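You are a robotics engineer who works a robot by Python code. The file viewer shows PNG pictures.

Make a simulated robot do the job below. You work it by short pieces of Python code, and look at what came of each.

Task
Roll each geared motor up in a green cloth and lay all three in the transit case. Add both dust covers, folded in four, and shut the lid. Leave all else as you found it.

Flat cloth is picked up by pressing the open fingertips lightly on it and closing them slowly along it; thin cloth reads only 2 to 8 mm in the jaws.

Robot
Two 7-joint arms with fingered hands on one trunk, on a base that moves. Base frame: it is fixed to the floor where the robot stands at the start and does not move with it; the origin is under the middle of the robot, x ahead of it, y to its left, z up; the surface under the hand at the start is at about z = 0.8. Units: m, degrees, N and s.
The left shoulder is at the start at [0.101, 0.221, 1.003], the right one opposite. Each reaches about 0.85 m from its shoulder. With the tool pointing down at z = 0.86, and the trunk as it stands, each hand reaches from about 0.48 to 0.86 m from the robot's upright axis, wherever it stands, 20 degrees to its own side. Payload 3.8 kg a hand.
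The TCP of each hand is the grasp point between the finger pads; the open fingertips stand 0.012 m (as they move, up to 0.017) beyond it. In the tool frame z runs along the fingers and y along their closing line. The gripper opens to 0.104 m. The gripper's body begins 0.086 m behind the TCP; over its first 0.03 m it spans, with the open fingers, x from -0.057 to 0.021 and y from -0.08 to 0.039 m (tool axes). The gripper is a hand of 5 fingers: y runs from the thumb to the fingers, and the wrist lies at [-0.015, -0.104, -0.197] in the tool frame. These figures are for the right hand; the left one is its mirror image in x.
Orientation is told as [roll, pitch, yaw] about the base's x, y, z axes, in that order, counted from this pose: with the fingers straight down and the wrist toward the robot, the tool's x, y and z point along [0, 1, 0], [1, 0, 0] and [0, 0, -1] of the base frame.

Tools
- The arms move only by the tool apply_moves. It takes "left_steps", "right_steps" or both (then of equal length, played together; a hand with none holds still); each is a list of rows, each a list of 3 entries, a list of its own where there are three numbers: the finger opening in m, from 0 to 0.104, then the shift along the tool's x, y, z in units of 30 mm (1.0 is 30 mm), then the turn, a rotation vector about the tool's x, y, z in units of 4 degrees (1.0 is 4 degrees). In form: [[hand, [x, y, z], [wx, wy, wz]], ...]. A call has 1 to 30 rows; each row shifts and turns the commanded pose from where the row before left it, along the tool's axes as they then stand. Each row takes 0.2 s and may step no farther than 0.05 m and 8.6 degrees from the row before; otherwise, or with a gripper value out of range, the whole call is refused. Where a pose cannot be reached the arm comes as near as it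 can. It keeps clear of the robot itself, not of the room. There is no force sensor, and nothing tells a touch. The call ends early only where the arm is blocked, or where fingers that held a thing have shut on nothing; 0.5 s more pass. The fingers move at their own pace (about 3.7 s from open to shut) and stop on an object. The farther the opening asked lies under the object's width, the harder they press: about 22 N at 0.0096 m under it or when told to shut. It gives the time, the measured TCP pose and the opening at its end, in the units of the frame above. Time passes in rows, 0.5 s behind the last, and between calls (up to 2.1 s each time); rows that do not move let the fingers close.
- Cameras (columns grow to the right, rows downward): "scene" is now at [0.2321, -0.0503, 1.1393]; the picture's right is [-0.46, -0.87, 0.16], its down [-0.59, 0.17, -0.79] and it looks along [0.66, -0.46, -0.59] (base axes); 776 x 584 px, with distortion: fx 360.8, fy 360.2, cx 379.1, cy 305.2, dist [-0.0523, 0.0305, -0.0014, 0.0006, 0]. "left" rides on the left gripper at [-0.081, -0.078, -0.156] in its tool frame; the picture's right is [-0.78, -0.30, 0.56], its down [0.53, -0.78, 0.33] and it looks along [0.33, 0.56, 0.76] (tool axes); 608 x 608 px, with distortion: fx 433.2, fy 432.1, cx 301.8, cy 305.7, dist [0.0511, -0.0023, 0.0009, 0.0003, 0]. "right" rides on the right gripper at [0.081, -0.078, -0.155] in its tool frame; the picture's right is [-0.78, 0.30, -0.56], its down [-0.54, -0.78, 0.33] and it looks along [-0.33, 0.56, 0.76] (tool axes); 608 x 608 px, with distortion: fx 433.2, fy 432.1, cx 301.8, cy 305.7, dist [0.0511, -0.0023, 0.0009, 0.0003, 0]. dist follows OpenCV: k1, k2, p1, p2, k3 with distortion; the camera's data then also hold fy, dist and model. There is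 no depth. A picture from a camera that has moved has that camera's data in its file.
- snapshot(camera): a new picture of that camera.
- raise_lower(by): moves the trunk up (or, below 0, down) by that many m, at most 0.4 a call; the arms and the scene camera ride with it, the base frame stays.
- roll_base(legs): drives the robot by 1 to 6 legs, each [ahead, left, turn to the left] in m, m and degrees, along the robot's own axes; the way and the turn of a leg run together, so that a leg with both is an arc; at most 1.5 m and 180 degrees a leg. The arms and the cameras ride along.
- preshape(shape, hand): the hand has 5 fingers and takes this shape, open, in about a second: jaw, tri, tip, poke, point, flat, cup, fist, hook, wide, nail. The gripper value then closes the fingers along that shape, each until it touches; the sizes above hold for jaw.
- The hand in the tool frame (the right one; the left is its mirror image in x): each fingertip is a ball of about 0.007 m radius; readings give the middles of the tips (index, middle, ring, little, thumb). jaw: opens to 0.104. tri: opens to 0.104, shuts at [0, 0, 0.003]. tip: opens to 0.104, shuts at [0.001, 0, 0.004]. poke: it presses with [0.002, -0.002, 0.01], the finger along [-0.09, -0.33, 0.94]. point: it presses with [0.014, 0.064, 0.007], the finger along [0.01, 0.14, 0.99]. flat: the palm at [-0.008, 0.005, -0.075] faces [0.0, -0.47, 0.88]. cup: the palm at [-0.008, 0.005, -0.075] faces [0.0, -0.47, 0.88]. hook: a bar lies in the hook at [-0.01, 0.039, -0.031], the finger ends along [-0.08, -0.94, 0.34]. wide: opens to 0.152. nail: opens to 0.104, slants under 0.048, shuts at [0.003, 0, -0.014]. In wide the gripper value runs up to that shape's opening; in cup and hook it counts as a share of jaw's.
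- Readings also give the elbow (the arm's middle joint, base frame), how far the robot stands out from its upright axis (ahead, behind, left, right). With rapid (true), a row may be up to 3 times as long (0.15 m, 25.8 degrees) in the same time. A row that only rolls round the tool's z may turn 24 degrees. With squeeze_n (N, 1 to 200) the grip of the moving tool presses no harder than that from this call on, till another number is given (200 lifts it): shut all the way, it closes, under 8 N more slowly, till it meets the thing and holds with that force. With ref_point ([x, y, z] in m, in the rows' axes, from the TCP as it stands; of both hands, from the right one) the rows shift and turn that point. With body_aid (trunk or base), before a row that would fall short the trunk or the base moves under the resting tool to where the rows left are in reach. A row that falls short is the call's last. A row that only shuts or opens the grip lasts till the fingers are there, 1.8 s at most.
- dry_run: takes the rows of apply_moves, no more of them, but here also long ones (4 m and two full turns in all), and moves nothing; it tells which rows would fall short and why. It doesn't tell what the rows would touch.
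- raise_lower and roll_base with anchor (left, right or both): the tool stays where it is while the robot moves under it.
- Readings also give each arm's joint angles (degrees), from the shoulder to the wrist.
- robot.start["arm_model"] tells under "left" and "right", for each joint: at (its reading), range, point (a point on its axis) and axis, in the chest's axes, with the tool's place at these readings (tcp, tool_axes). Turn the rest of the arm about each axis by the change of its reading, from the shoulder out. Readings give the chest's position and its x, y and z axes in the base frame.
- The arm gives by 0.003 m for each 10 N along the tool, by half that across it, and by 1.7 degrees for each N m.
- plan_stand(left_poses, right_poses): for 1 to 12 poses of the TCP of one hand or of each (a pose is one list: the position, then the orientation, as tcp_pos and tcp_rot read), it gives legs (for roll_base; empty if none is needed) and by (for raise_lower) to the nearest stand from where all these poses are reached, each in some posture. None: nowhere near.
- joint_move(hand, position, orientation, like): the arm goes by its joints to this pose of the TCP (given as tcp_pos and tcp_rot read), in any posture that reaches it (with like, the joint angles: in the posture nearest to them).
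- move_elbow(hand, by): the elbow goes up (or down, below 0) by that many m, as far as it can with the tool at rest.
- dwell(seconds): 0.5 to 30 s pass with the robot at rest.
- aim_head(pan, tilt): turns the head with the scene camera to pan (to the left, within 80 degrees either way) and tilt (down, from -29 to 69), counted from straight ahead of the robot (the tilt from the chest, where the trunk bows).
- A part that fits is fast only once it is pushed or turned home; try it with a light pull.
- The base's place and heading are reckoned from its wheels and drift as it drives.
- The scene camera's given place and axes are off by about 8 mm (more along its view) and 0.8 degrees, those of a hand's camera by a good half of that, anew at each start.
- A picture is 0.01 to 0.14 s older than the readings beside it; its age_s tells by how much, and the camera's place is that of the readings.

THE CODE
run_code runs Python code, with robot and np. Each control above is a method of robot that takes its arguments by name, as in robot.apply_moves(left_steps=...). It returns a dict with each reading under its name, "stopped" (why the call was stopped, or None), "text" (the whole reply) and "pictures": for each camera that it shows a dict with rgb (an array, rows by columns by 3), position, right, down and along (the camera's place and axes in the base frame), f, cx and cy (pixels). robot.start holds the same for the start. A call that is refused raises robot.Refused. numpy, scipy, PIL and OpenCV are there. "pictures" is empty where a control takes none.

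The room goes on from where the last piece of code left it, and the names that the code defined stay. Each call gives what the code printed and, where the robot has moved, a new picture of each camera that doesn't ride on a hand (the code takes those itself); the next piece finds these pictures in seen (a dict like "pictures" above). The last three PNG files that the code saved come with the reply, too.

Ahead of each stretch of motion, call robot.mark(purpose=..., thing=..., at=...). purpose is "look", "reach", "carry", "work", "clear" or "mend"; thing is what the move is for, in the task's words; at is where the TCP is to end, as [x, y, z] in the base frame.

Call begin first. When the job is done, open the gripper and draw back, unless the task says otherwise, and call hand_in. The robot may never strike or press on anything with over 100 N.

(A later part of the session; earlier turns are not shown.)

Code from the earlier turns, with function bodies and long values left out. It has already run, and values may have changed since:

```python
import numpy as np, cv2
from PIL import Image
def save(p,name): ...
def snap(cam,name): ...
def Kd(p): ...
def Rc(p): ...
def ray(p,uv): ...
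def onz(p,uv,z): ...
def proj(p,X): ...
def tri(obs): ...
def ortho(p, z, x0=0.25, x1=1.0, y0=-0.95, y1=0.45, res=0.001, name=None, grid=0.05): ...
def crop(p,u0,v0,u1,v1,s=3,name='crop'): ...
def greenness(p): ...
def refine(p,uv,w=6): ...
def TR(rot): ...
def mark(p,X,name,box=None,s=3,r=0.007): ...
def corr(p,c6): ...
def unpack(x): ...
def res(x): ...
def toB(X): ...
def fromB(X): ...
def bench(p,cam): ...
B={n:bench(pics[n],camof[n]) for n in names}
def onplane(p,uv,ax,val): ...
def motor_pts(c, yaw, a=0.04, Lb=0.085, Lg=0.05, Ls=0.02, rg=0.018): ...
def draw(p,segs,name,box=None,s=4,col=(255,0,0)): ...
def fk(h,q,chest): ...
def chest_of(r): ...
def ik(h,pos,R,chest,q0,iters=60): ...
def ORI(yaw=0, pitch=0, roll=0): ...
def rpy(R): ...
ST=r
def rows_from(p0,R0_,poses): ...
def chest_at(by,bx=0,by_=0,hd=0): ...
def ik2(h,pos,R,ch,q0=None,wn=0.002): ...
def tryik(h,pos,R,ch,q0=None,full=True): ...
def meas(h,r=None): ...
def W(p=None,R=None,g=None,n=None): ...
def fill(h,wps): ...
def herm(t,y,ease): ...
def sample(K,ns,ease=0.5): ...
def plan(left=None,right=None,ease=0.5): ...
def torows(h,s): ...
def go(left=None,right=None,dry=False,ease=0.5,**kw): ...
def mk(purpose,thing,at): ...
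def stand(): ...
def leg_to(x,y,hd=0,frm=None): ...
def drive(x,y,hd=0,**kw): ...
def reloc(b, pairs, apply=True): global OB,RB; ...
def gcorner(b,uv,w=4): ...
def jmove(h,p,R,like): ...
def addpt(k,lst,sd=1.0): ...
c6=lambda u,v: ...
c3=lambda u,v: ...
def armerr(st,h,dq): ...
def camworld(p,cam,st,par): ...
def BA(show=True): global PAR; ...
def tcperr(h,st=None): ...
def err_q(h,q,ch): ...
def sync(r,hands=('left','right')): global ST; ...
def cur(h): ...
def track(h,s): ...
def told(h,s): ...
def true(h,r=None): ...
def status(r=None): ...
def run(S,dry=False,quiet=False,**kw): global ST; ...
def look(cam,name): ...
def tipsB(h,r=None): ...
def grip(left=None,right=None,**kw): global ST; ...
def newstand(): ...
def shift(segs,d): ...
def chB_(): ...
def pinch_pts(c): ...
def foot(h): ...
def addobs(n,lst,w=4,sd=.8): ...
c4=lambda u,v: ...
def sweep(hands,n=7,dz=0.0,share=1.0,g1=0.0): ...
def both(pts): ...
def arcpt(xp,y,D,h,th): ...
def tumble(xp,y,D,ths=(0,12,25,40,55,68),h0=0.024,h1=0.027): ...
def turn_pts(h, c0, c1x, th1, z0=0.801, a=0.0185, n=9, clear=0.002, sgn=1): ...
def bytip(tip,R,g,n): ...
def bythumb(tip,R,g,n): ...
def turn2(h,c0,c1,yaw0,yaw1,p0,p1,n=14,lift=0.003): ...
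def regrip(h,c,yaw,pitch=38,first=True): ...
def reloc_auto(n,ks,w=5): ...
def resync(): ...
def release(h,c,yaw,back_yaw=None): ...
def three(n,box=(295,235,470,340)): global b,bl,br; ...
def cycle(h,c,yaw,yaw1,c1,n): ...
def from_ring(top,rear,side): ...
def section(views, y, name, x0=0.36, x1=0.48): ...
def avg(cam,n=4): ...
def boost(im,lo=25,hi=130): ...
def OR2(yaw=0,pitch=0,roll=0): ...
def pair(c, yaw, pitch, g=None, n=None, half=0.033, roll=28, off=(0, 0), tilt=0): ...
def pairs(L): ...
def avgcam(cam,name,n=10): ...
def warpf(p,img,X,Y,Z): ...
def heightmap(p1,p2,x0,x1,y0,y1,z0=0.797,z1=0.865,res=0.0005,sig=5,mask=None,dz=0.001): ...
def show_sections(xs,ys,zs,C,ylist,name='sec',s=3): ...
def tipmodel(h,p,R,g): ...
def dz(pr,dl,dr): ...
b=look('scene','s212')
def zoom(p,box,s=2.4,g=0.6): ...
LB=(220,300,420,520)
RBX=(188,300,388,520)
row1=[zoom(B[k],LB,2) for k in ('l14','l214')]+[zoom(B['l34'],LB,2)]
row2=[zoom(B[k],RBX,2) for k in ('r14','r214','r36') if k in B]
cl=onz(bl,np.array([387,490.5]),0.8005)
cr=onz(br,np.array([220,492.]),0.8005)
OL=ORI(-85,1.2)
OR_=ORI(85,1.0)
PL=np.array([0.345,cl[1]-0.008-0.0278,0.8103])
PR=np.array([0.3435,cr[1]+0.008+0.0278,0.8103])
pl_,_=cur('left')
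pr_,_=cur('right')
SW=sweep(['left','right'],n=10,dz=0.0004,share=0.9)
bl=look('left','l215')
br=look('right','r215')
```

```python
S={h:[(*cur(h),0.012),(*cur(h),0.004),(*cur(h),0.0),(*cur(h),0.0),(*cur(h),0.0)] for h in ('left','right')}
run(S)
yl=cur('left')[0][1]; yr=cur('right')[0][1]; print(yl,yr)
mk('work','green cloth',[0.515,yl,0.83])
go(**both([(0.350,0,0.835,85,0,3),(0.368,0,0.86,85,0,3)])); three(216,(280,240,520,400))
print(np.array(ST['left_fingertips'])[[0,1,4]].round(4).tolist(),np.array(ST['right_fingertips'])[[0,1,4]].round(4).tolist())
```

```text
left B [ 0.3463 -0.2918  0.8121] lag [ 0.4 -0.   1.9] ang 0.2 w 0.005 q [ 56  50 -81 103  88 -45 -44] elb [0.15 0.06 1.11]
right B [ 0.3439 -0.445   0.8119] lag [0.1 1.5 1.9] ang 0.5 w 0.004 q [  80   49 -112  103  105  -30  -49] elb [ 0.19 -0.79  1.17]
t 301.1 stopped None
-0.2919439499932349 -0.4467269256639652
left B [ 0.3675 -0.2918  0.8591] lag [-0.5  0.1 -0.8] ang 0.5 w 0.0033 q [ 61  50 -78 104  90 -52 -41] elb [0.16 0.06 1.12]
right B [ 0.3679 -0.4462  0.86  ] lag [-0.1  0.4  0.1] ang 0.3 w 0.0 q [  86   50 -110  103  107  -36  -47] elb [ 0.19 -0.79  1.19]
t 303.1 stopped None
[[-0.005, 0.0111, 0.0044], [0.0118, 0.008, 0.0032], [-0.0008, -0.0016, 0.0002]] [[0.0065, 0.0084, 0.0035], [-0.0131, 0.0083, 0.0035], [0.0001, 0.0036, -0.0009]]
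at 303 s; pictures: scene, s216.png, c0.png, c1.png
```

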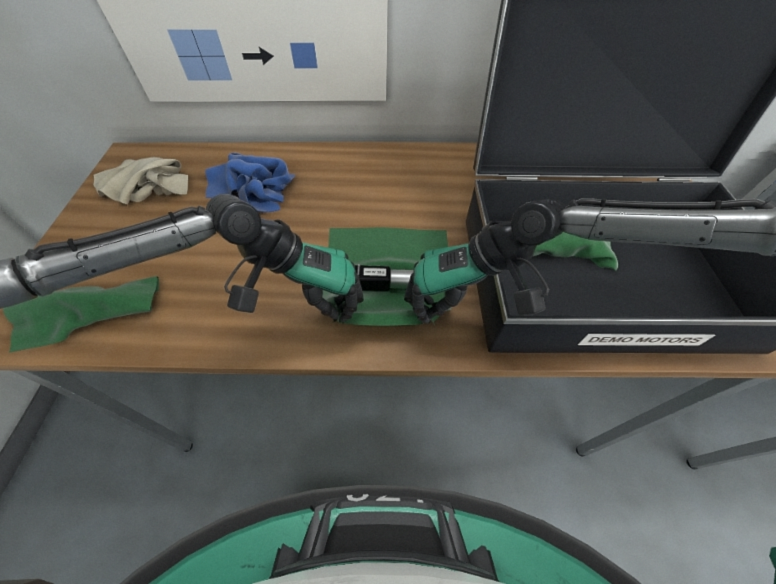

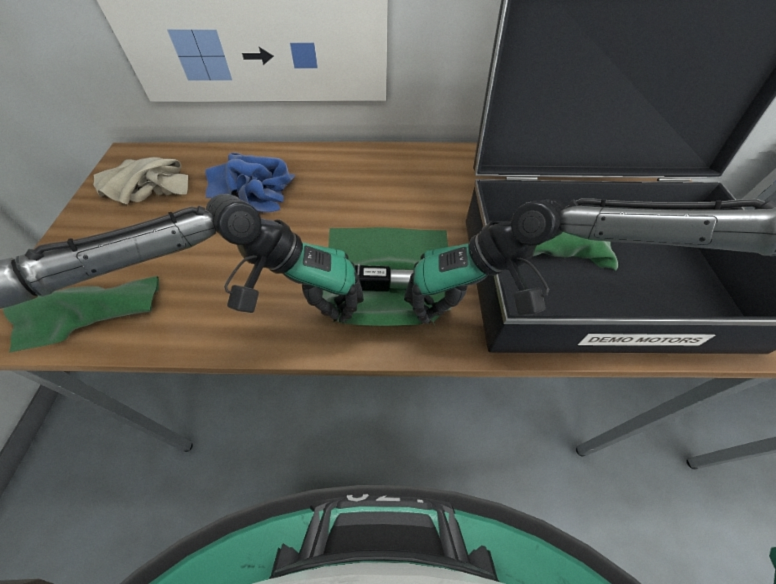

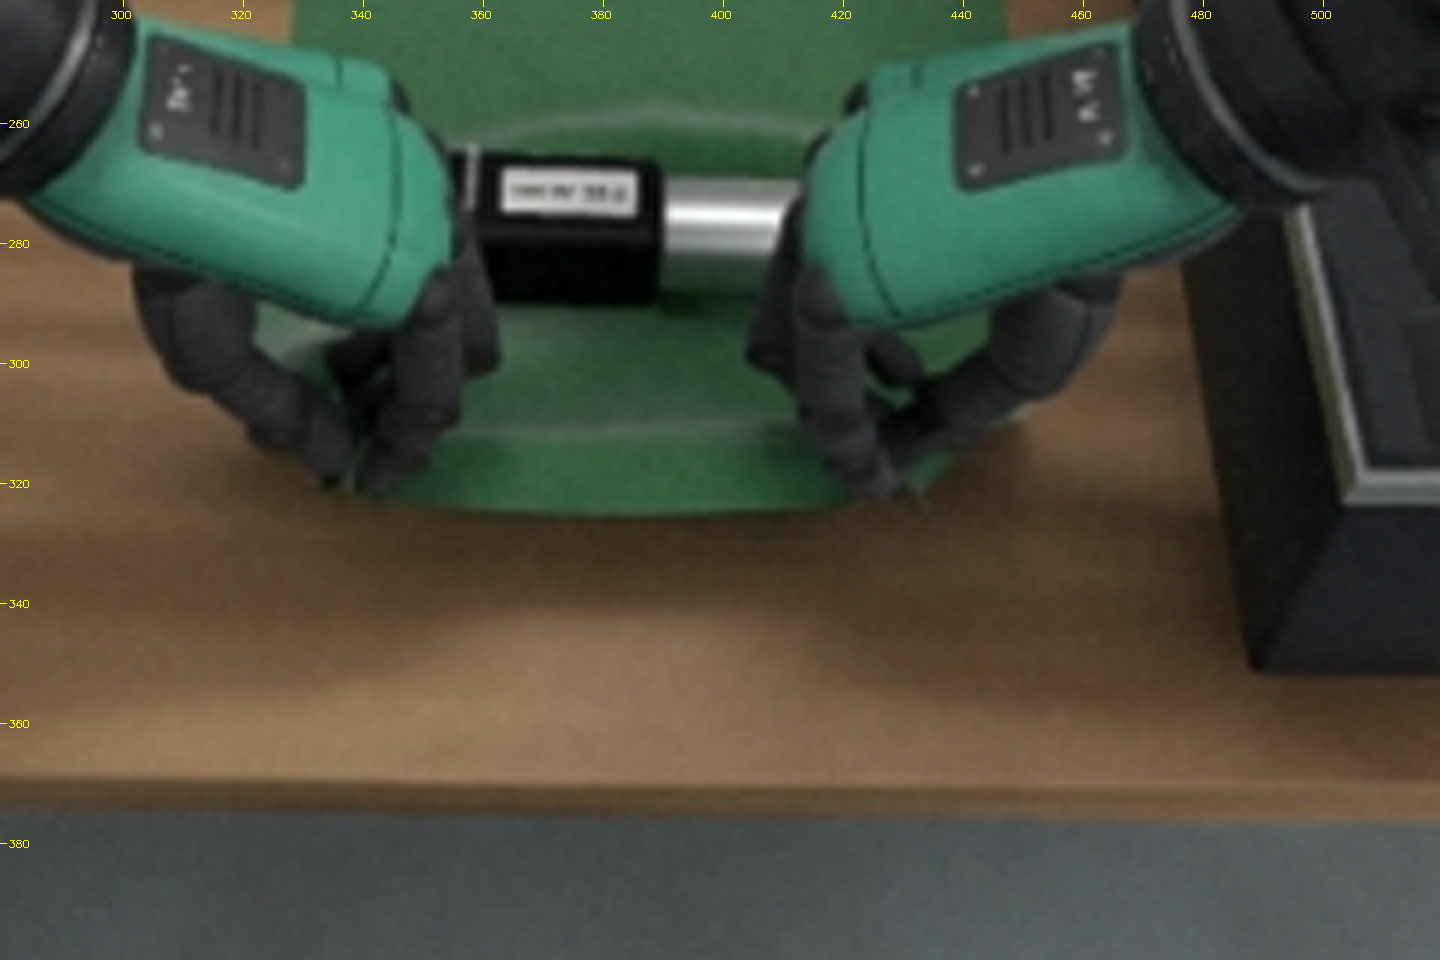

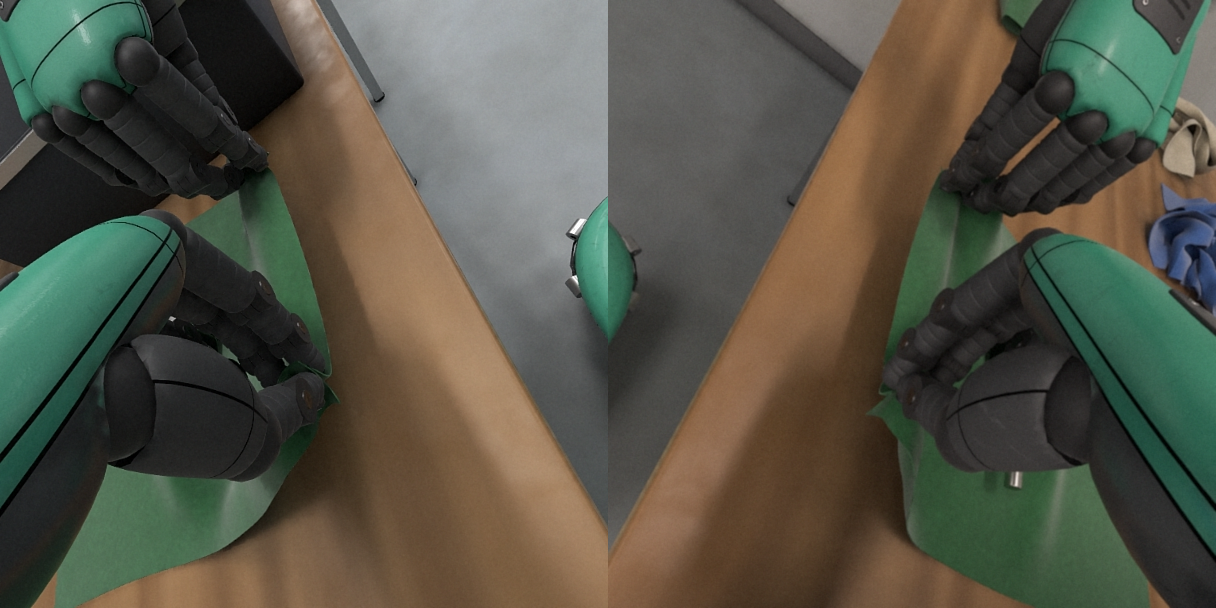

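```python
S=plan(**both([(0.405,0,0.889,84,3,4),(0.454,0,0.899,82,6,4),(0.495,0,0.882,79,9,4),(0.512,0,0.855,76,12,3),(0.515,0,0.83,74,14,4)]))
assert run(S,dry=True); run(S); three(217,(280,200,520,320))
```

```text
19 rows: every row is in reach
left B [ 0.5145 -0.2915  0.8283] lag [-0.5  0.4 -1.7] ang 0.5 w 0.0033 q [ 66  18 -71  41 106 -68 -61] elb [ 0.24 -0.08  1.11]
right B [ 0.5152 -0.4459  0.8295] lag [ 0.5  0.6 -0.1] ang 0.5 w 0.0 q [ 75  19 -95  40 129 -61 -66] elb [ 0.25 -0.66  1.13]
t 307.7 stopped None
at 310 s; pictures: scene, s217.png, c0.png, c1.png
```

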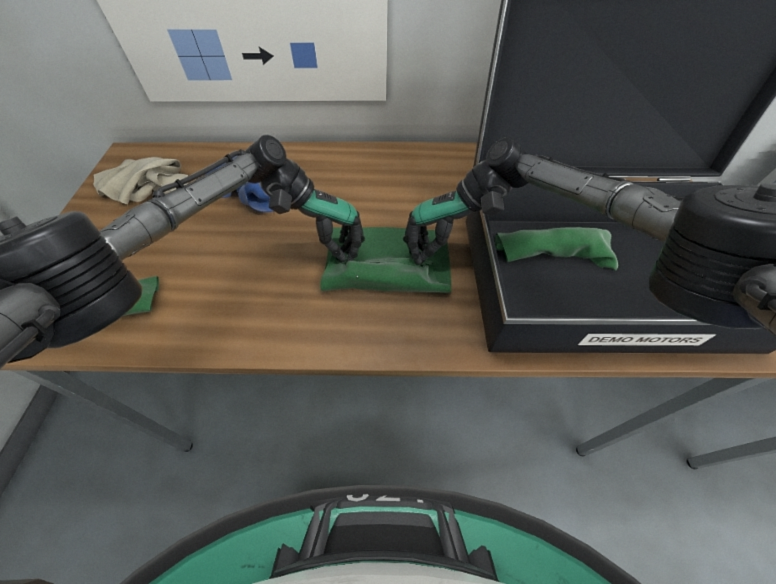

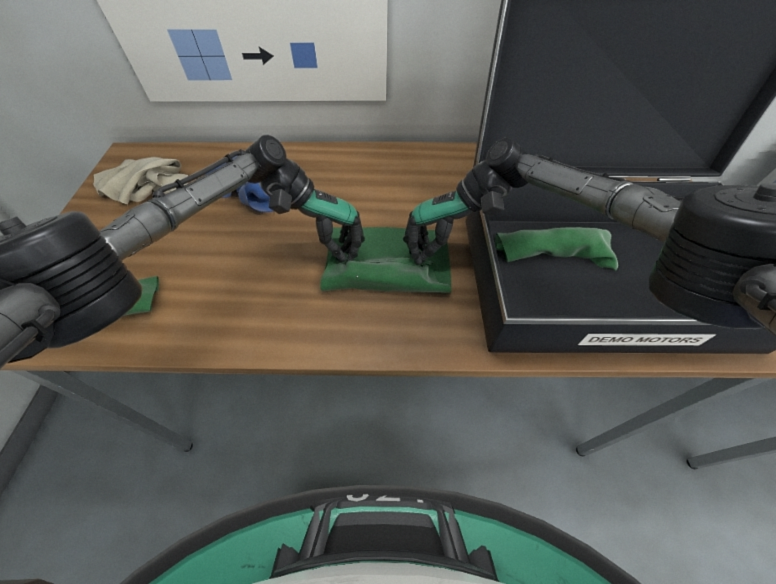

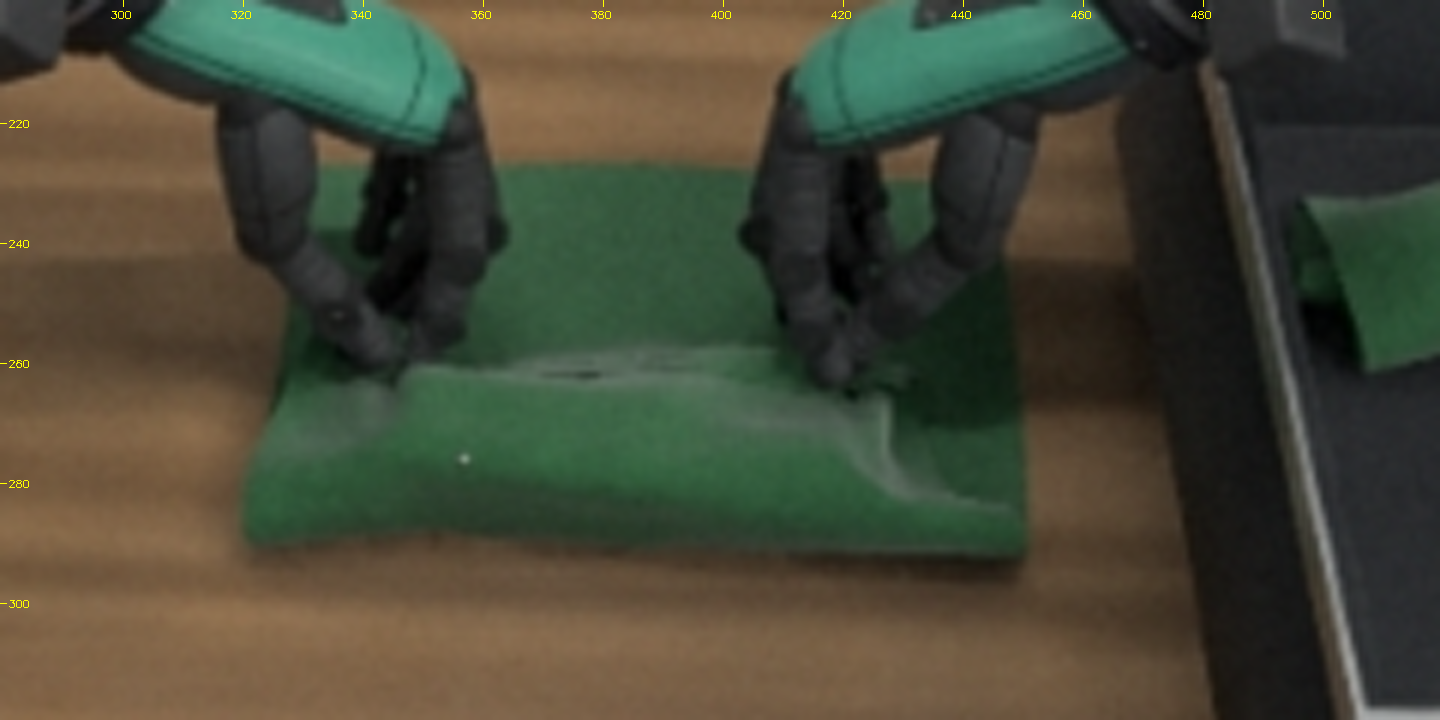

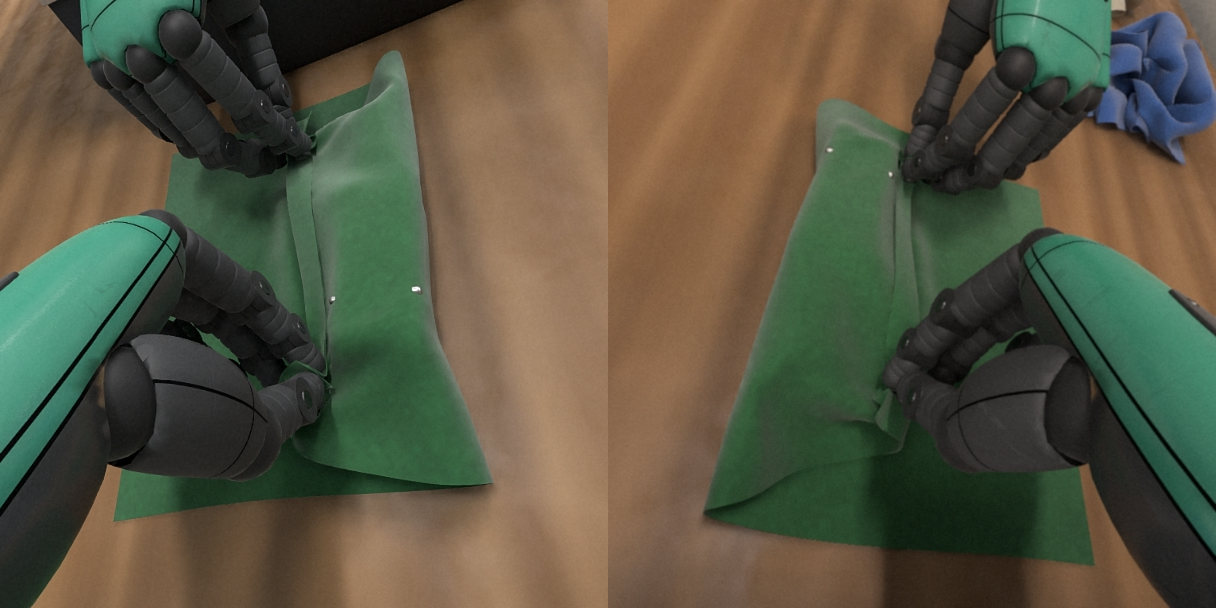

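```python
rear,e1=tri([(bl,np.array([416.5,289.])),(br,np.array([221.5,150.])),(b,np.array([357,275.8]))]); top,e2=tri([(bl,np.array([333,299.5])),(br,np.array([282.5,174.5]))]); print(rear,e1,top,e2)
c,yaw=from_ring(top,rear,-1)
mk('clear','green cloth',[0.52,yl,0.88])
gl=both([(0.516,0,0.830,74,14,3),(0.529,0,0.838,74,14,3),(0.53,0,0.872,66,10,3)])
for h in gl:
    for w in gl[h]: w['g']=0.022
S=plan(**gl); assert run(S,dry=True); run(S); three(218,(280,200,520,320))
```

```text
[ 0.4628 -0.3209  0.8373] [array([-1.2, -0.9]), array([-0.5,  0.2]), array([-0.3,  0.1])] [ 0.497  -0.3246  0.8368] [array([-1.2,  0.1]), array([-0.9, -0.1])]
len 0.0344 slope -1.0 yaw -6.2 c [ 0.4758 -0.3585  0.8201]
9 rows: every row is in reach
left B [ 0.5298 -0.2919  0.871 ] lag [-0.2 -0.1 -0.9] ang 0.3 w 0.0201 q [ 70  26 -75  57 103 -60 -45] elb [ 0.24 -0.04  1.13]
right B [ 0.5296 -0.4459  0.8719] lag [0.  0.6 0.5] ang 0.2 w 0.0211 q [  82   27 -100   56  128  -50  -52] elb [ 0.25 -0.7   1.17]
t 313.5 stopped None
at 313 s; pictures: scene, s218.png, c0.png, c1.png
```

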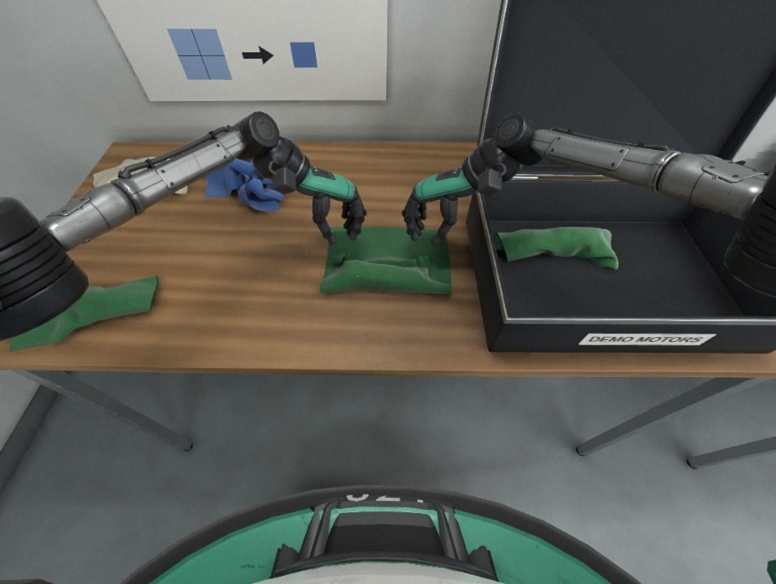

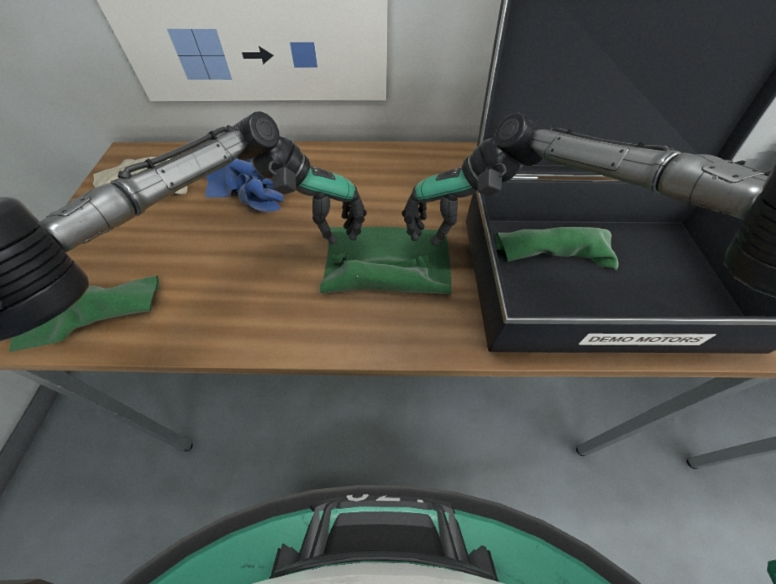

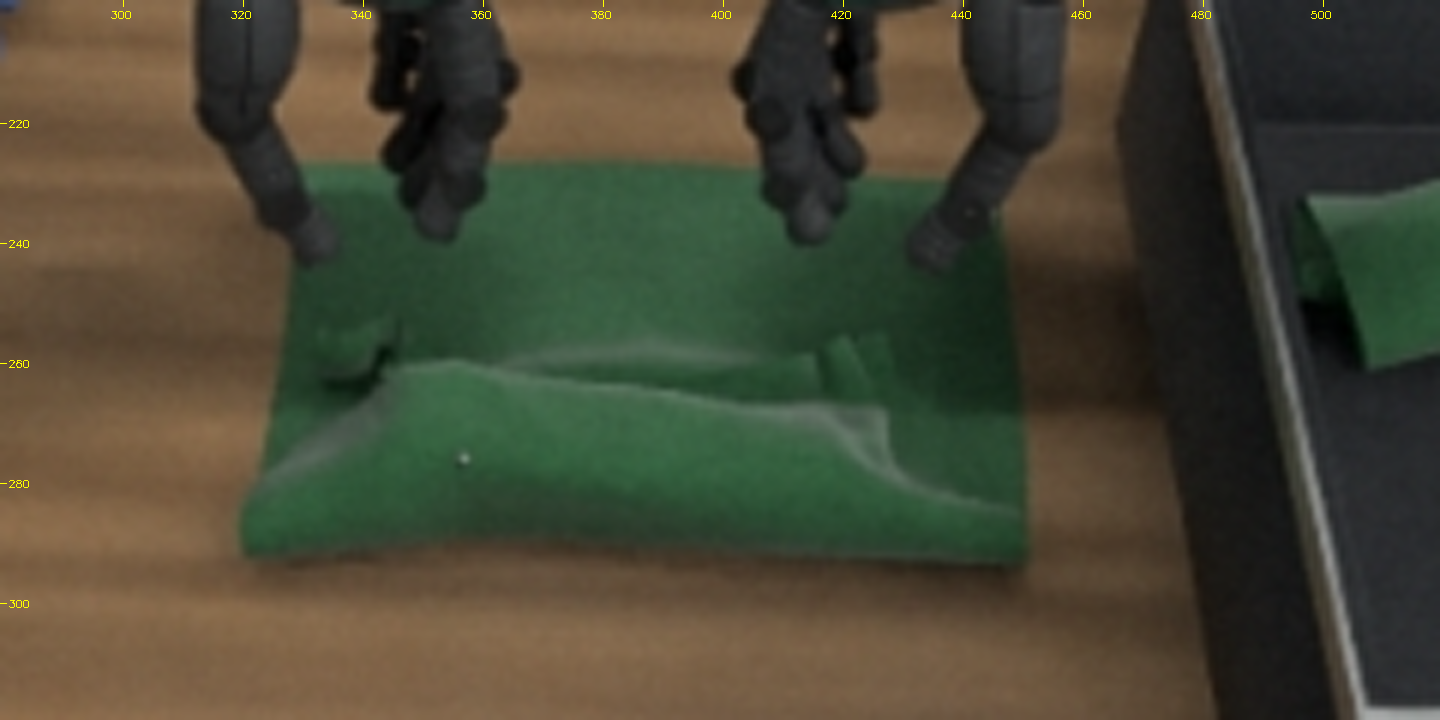

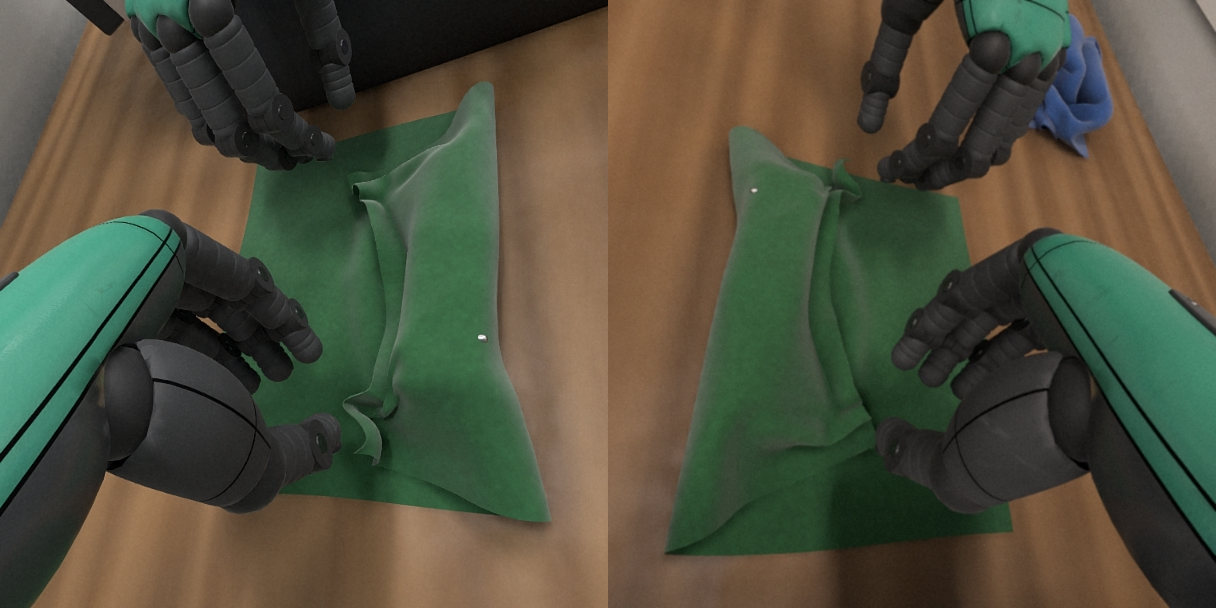

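```python
c=np.array([0.4758,-0.3595,0.8201]); yaw=-5.0
mk('reach','geared motor in green cloth',[c[0],c[1],0.8275])
S=plan(left=[W([0.495,-0.335,0.885],ORI(-30,4,-4),0.05,6),W([c[0]+0.001,c[1],0.868],ORI(yaw,8),0.064,5),W([c[0]+0.001,c[1],0.8275],ORI(yaw,8),0.062,4)],
       right=[W([0.49,-0.485,0.935],ORI(35,0,18),0.04,6),W([0.445,-0.51,0.955],OR2(8,4,26),0.06,5),W([0.43,-0.515,0.957],OR2(0,6,28),0.07,4)])
assert run(S,dry=True); run(S); grip(left=0.02); print(tipsB('left').round(4)); three(219,(280,200,520,340))
```

```text
15 rows: every row is in reach
left B [ 0.4762 -0.359   0.826 ] lag [-0.7  0.6 -1.5] ang 0.5 w 0.0627 q [ 60  27 -86  95  15 -65  77] elb [ 0.21 -0.04  1.08]
right B [ 0.4309 -0.5148  0.9567] lag [ 0.9  0.1 -0.2] ang 0.2 w 0.0709 q [  96   71 -115  123   39  -29   89] elb [ 0.1  -0.86  1.22]
t 317.0 stopped None
left B [ 0.4758 -0.3586  0.8259] lag [-1.   0.9 -1.6] ang 0.6 w 0.0271 q [ 60  28 -86  95  15 -65  77] elb [ 0.21 -0.04  1.08]
right B [ 0.4311 -0.5148  0.9568] lag [ 1.   0.1 -0.1] ang 0.3 w 0.0713 q [  96   71 -115  123   39  -29   89] elb [ 0.1  -0.86  1.22]
t 318.5 stopped None
[[ 0.4975 -0.3667  0.8255]
 [ 0.4972 -0.3498  0.8242]
 [ 0.4949 -0.3333  0.8277]
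 [ 0.4942 -0.318   0.84  ]
 [ 0.4465 -0.3586  0.8177]]
at 319 s; pictures: scene, s219.png, c0.png, c1.png
```

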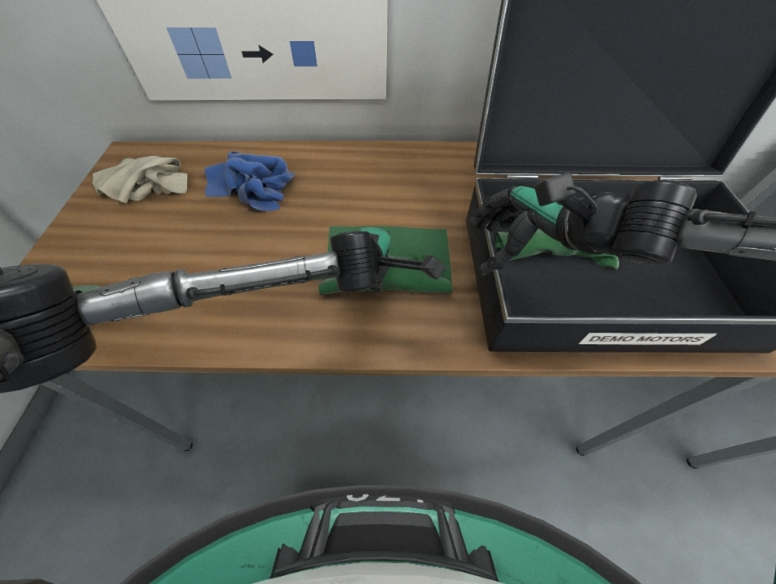

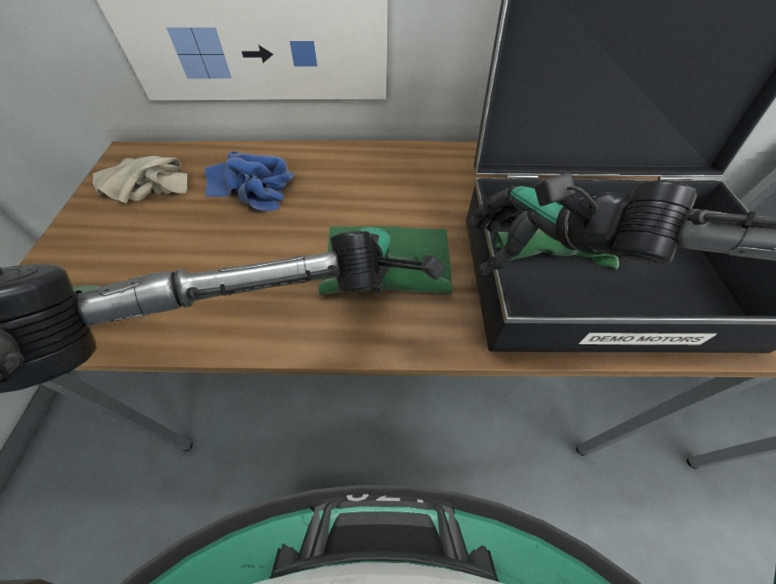

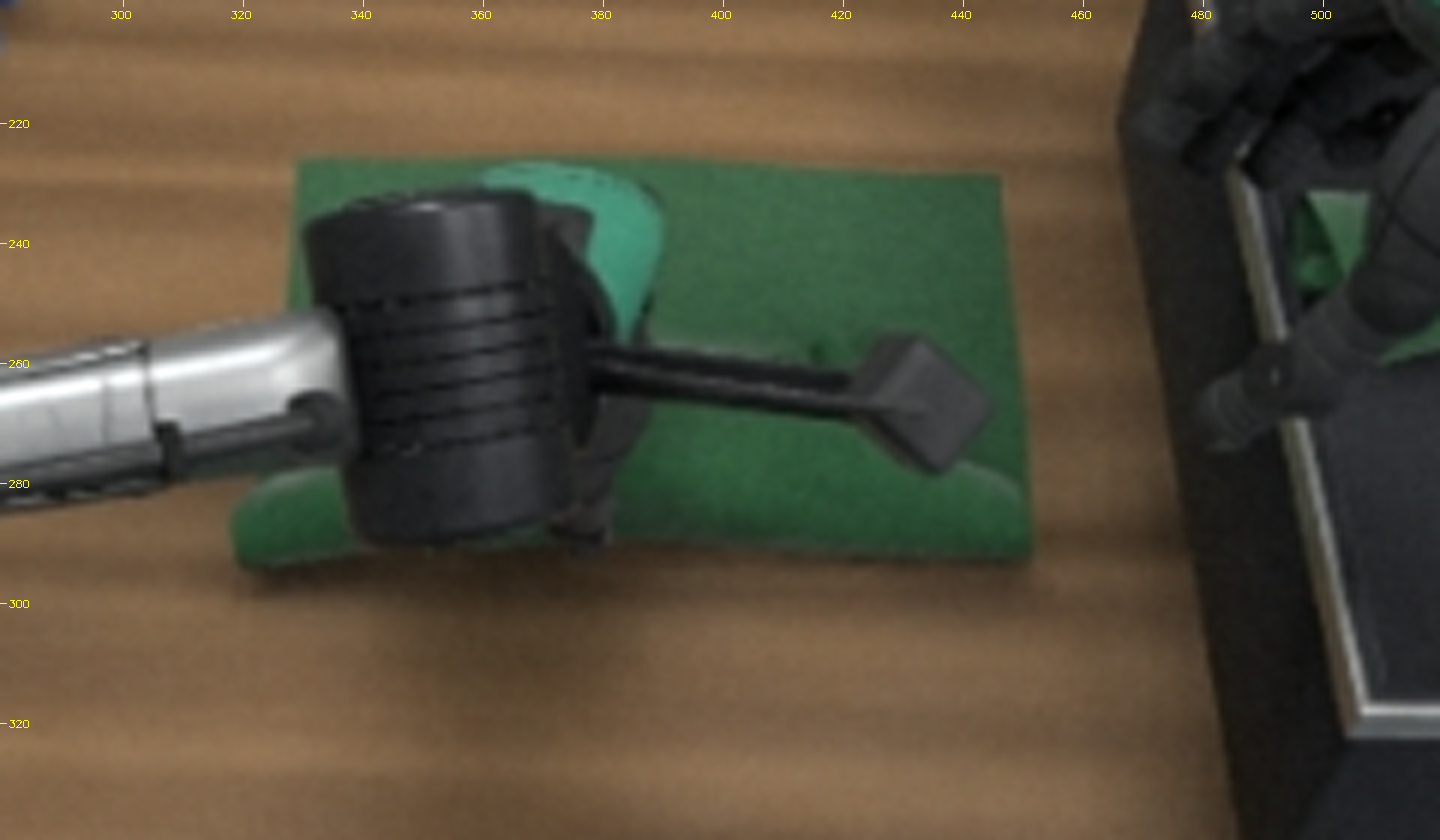

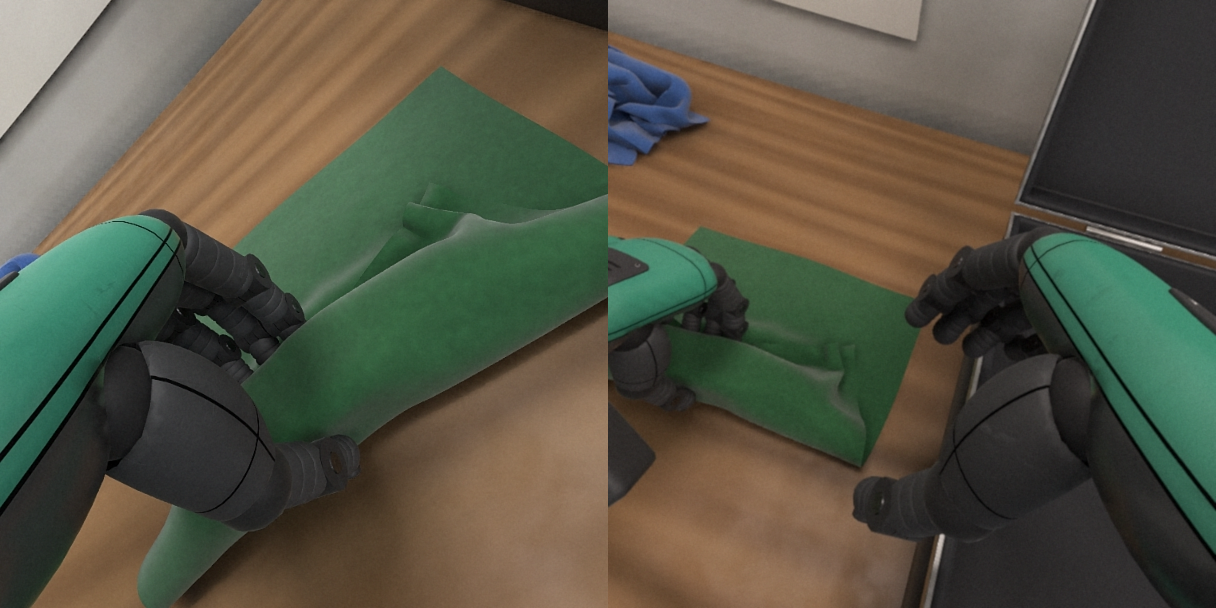

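```python
c0=np.array([0.4725,-0.359,0.8201]); c1=np.array([0.425,-0.359,0.829])
mk('work','geared motor in green cloth',c1+[0.008,0,0.003])
S=plan(left=turn2('left',c0,c1,-5,-1.5,8,-57,n=11),ease=1); assert run(S,dry=True); run(S); print(tipsB('left').round(4)); three(220,(280,200,520,340))
```

```text
11 rows: every row is in reach
left B [ 0.436  -0.3597  0.8307] lag [ 2.5 -0.3  2.5] ang 1.7 w 0.0257 q [ 72 -12 -73  13  71 -91  23] elb [ 0.25 -0.24  1.13]
right B [ 0.4309 -0.5156  0.9567] lag [ 0.8 -0.7 -0.3] ang 0.3 w 0.0713 q [  96   71 -115  122   38  -29   89] elb [ 0.1  -0.86  1.22]
t 321.8 stopped None
[[ 0.4446 -0.3665  0.81  ]
 [ 0.4433 -0.3487  0.8123]
 [ 0.4464 -0.3324  0.8174]
 [ 0.4552 -0.318   0.8269]
 [ 0.4151 -0.3638  0.8532]]
at 322 s; pictures: scene, s220.png, c0.png, c1.png
```

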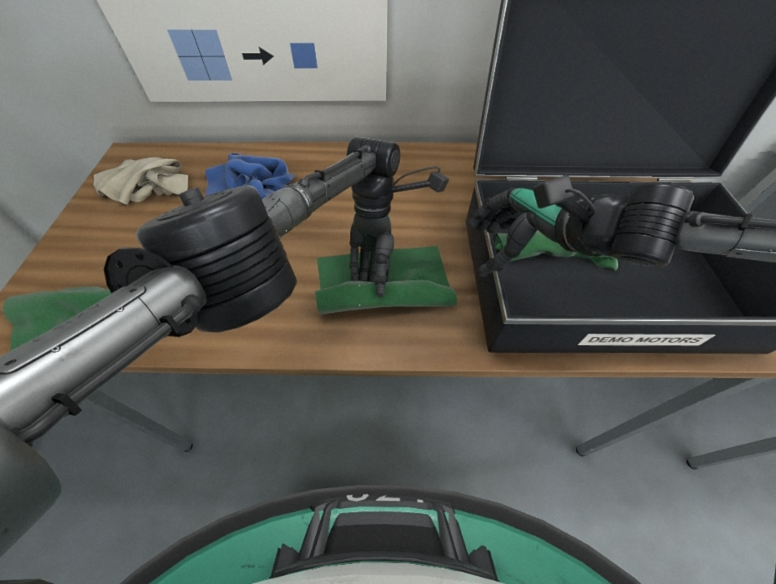

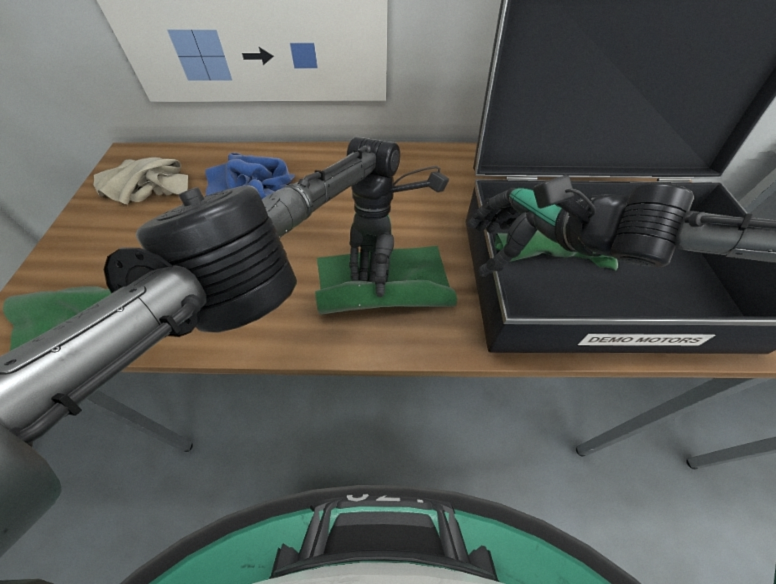

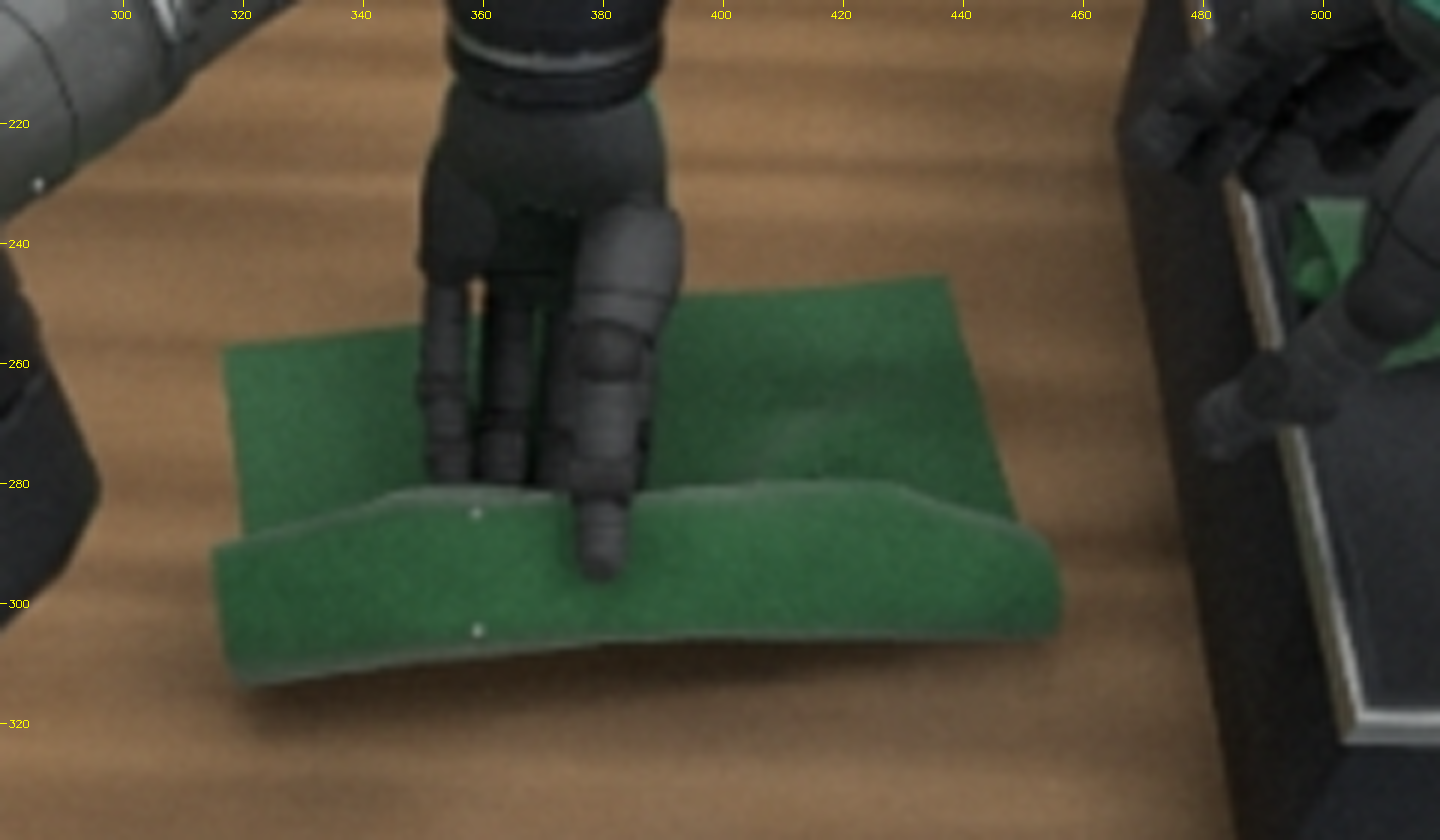

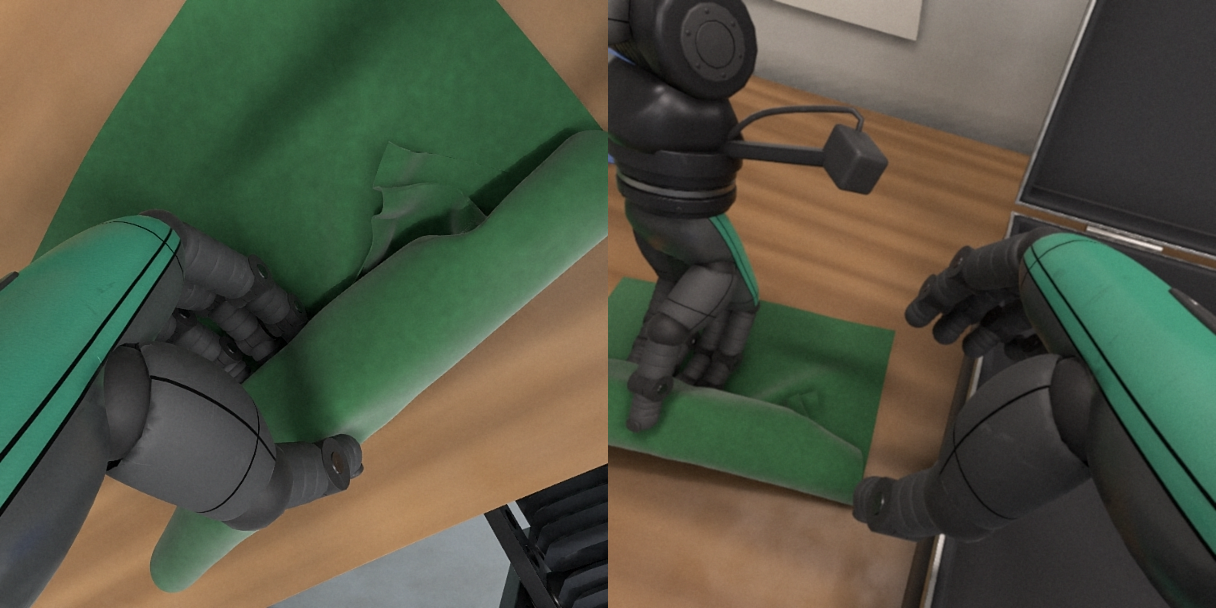

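```python
mk('clear','geared motor in green cloth',[0.42,-0.359,0.875])
S=plan(left=release('left',[0.4275,-0.359],-1.5,0)); assert run(S,dry=True); run(S); three(221,(280,220,520,340))
```

```text
17 rows: every row is in reach
left B [ 0.4349 -0.3587  0.8758] lag [-1.5  1.4 -0.1] ang 1.3 w 0.0627 q [ 69  29 -90 105  28 -78  82] elb [ 0.23 -0.03  1.12]
right B [ 0.4309 -0.5149  0.9568] lag [ 0.8  0.  -0.1] ang 0.3 w 0.0713 q [  96   71 -115  122   38  -29   89] elb [ 0.1  -0.86  1.22]
t 325.9 stopped None
at 326 s; pictures: scene, s221.png, c0.png, c1.png
```

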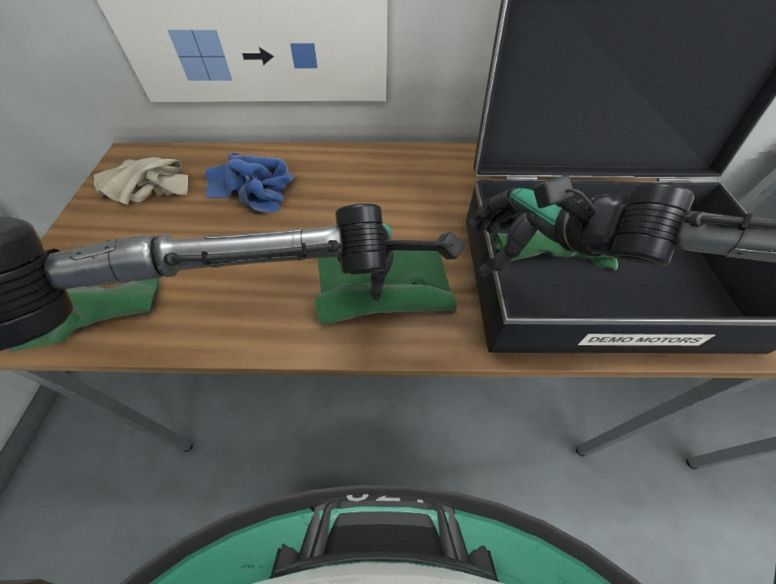

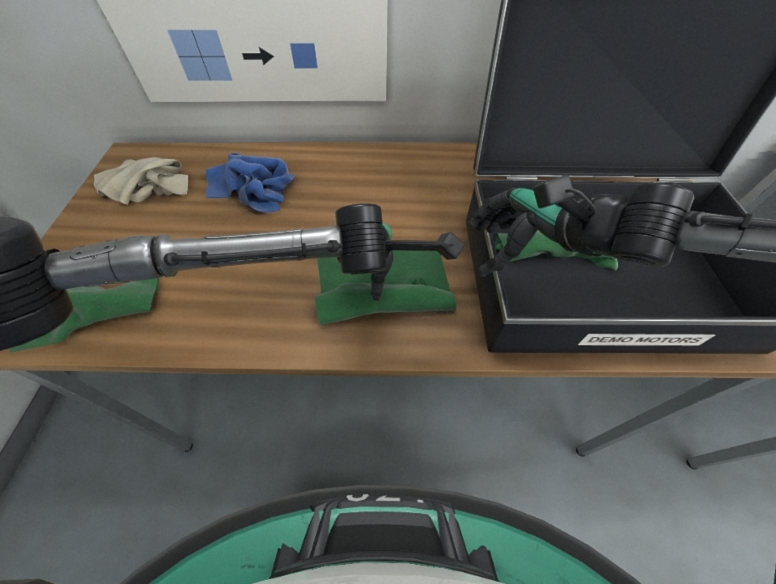

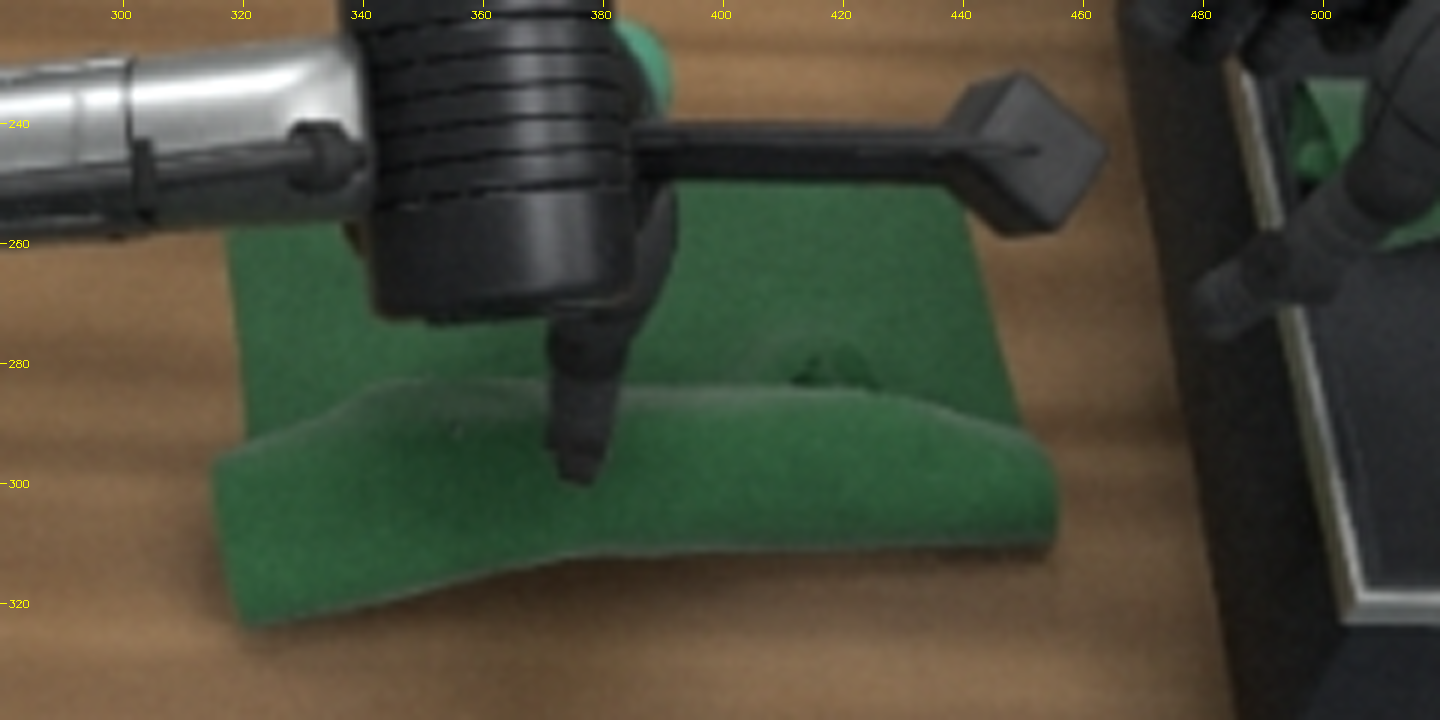

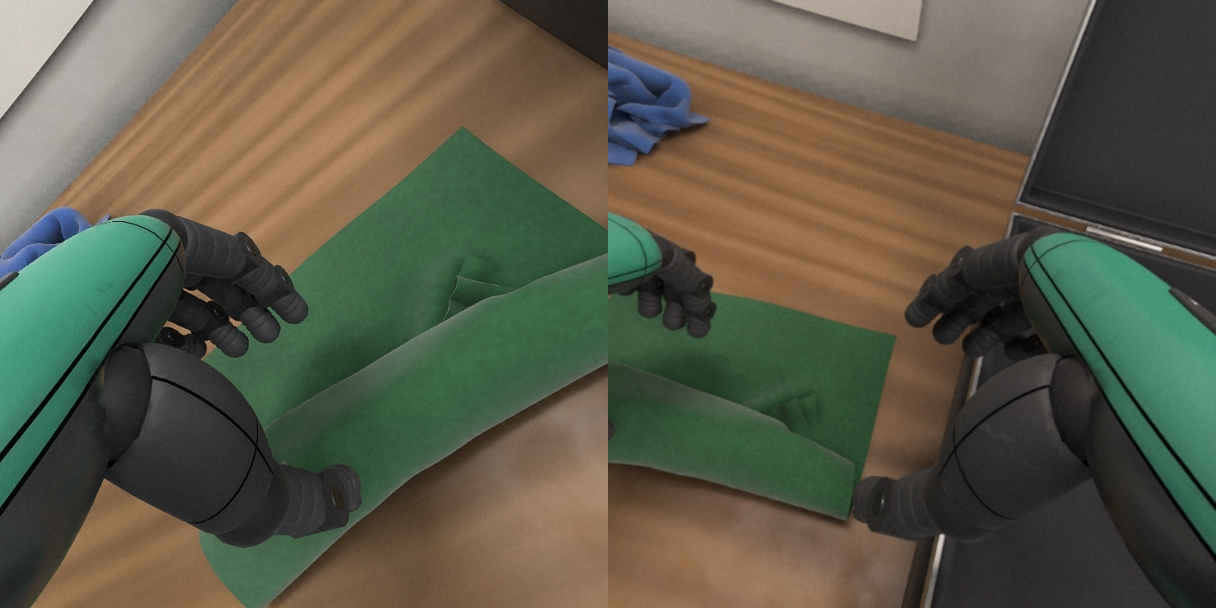

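```python
pl=avgcam('left','l222',8); pr=avgcam('right','r222',8)
xs,ys,zs,C=heightmap(pl,pr,0.36,0.49,-0.5,-0.3,sig=7)
show_sections(xs,ys,zs,C,[-0.34,-0.355,-0.37,-0.385,-0.40,-0.415,-0.43,-0.445,-0.46])
section([b,bl,br],-0.37,'c0')
print(onz(bl,np.array([463,127.]),0.8005).round(4),onz(br,np.array([287.5,335.]),0.8005).round(4))
```

```text
[ 0.5692 -0.4834  0.8005] [ 0.5712 -0.4836  0.8005]
at 326 s; pictures: r222.png, sec.png, c0.png
```

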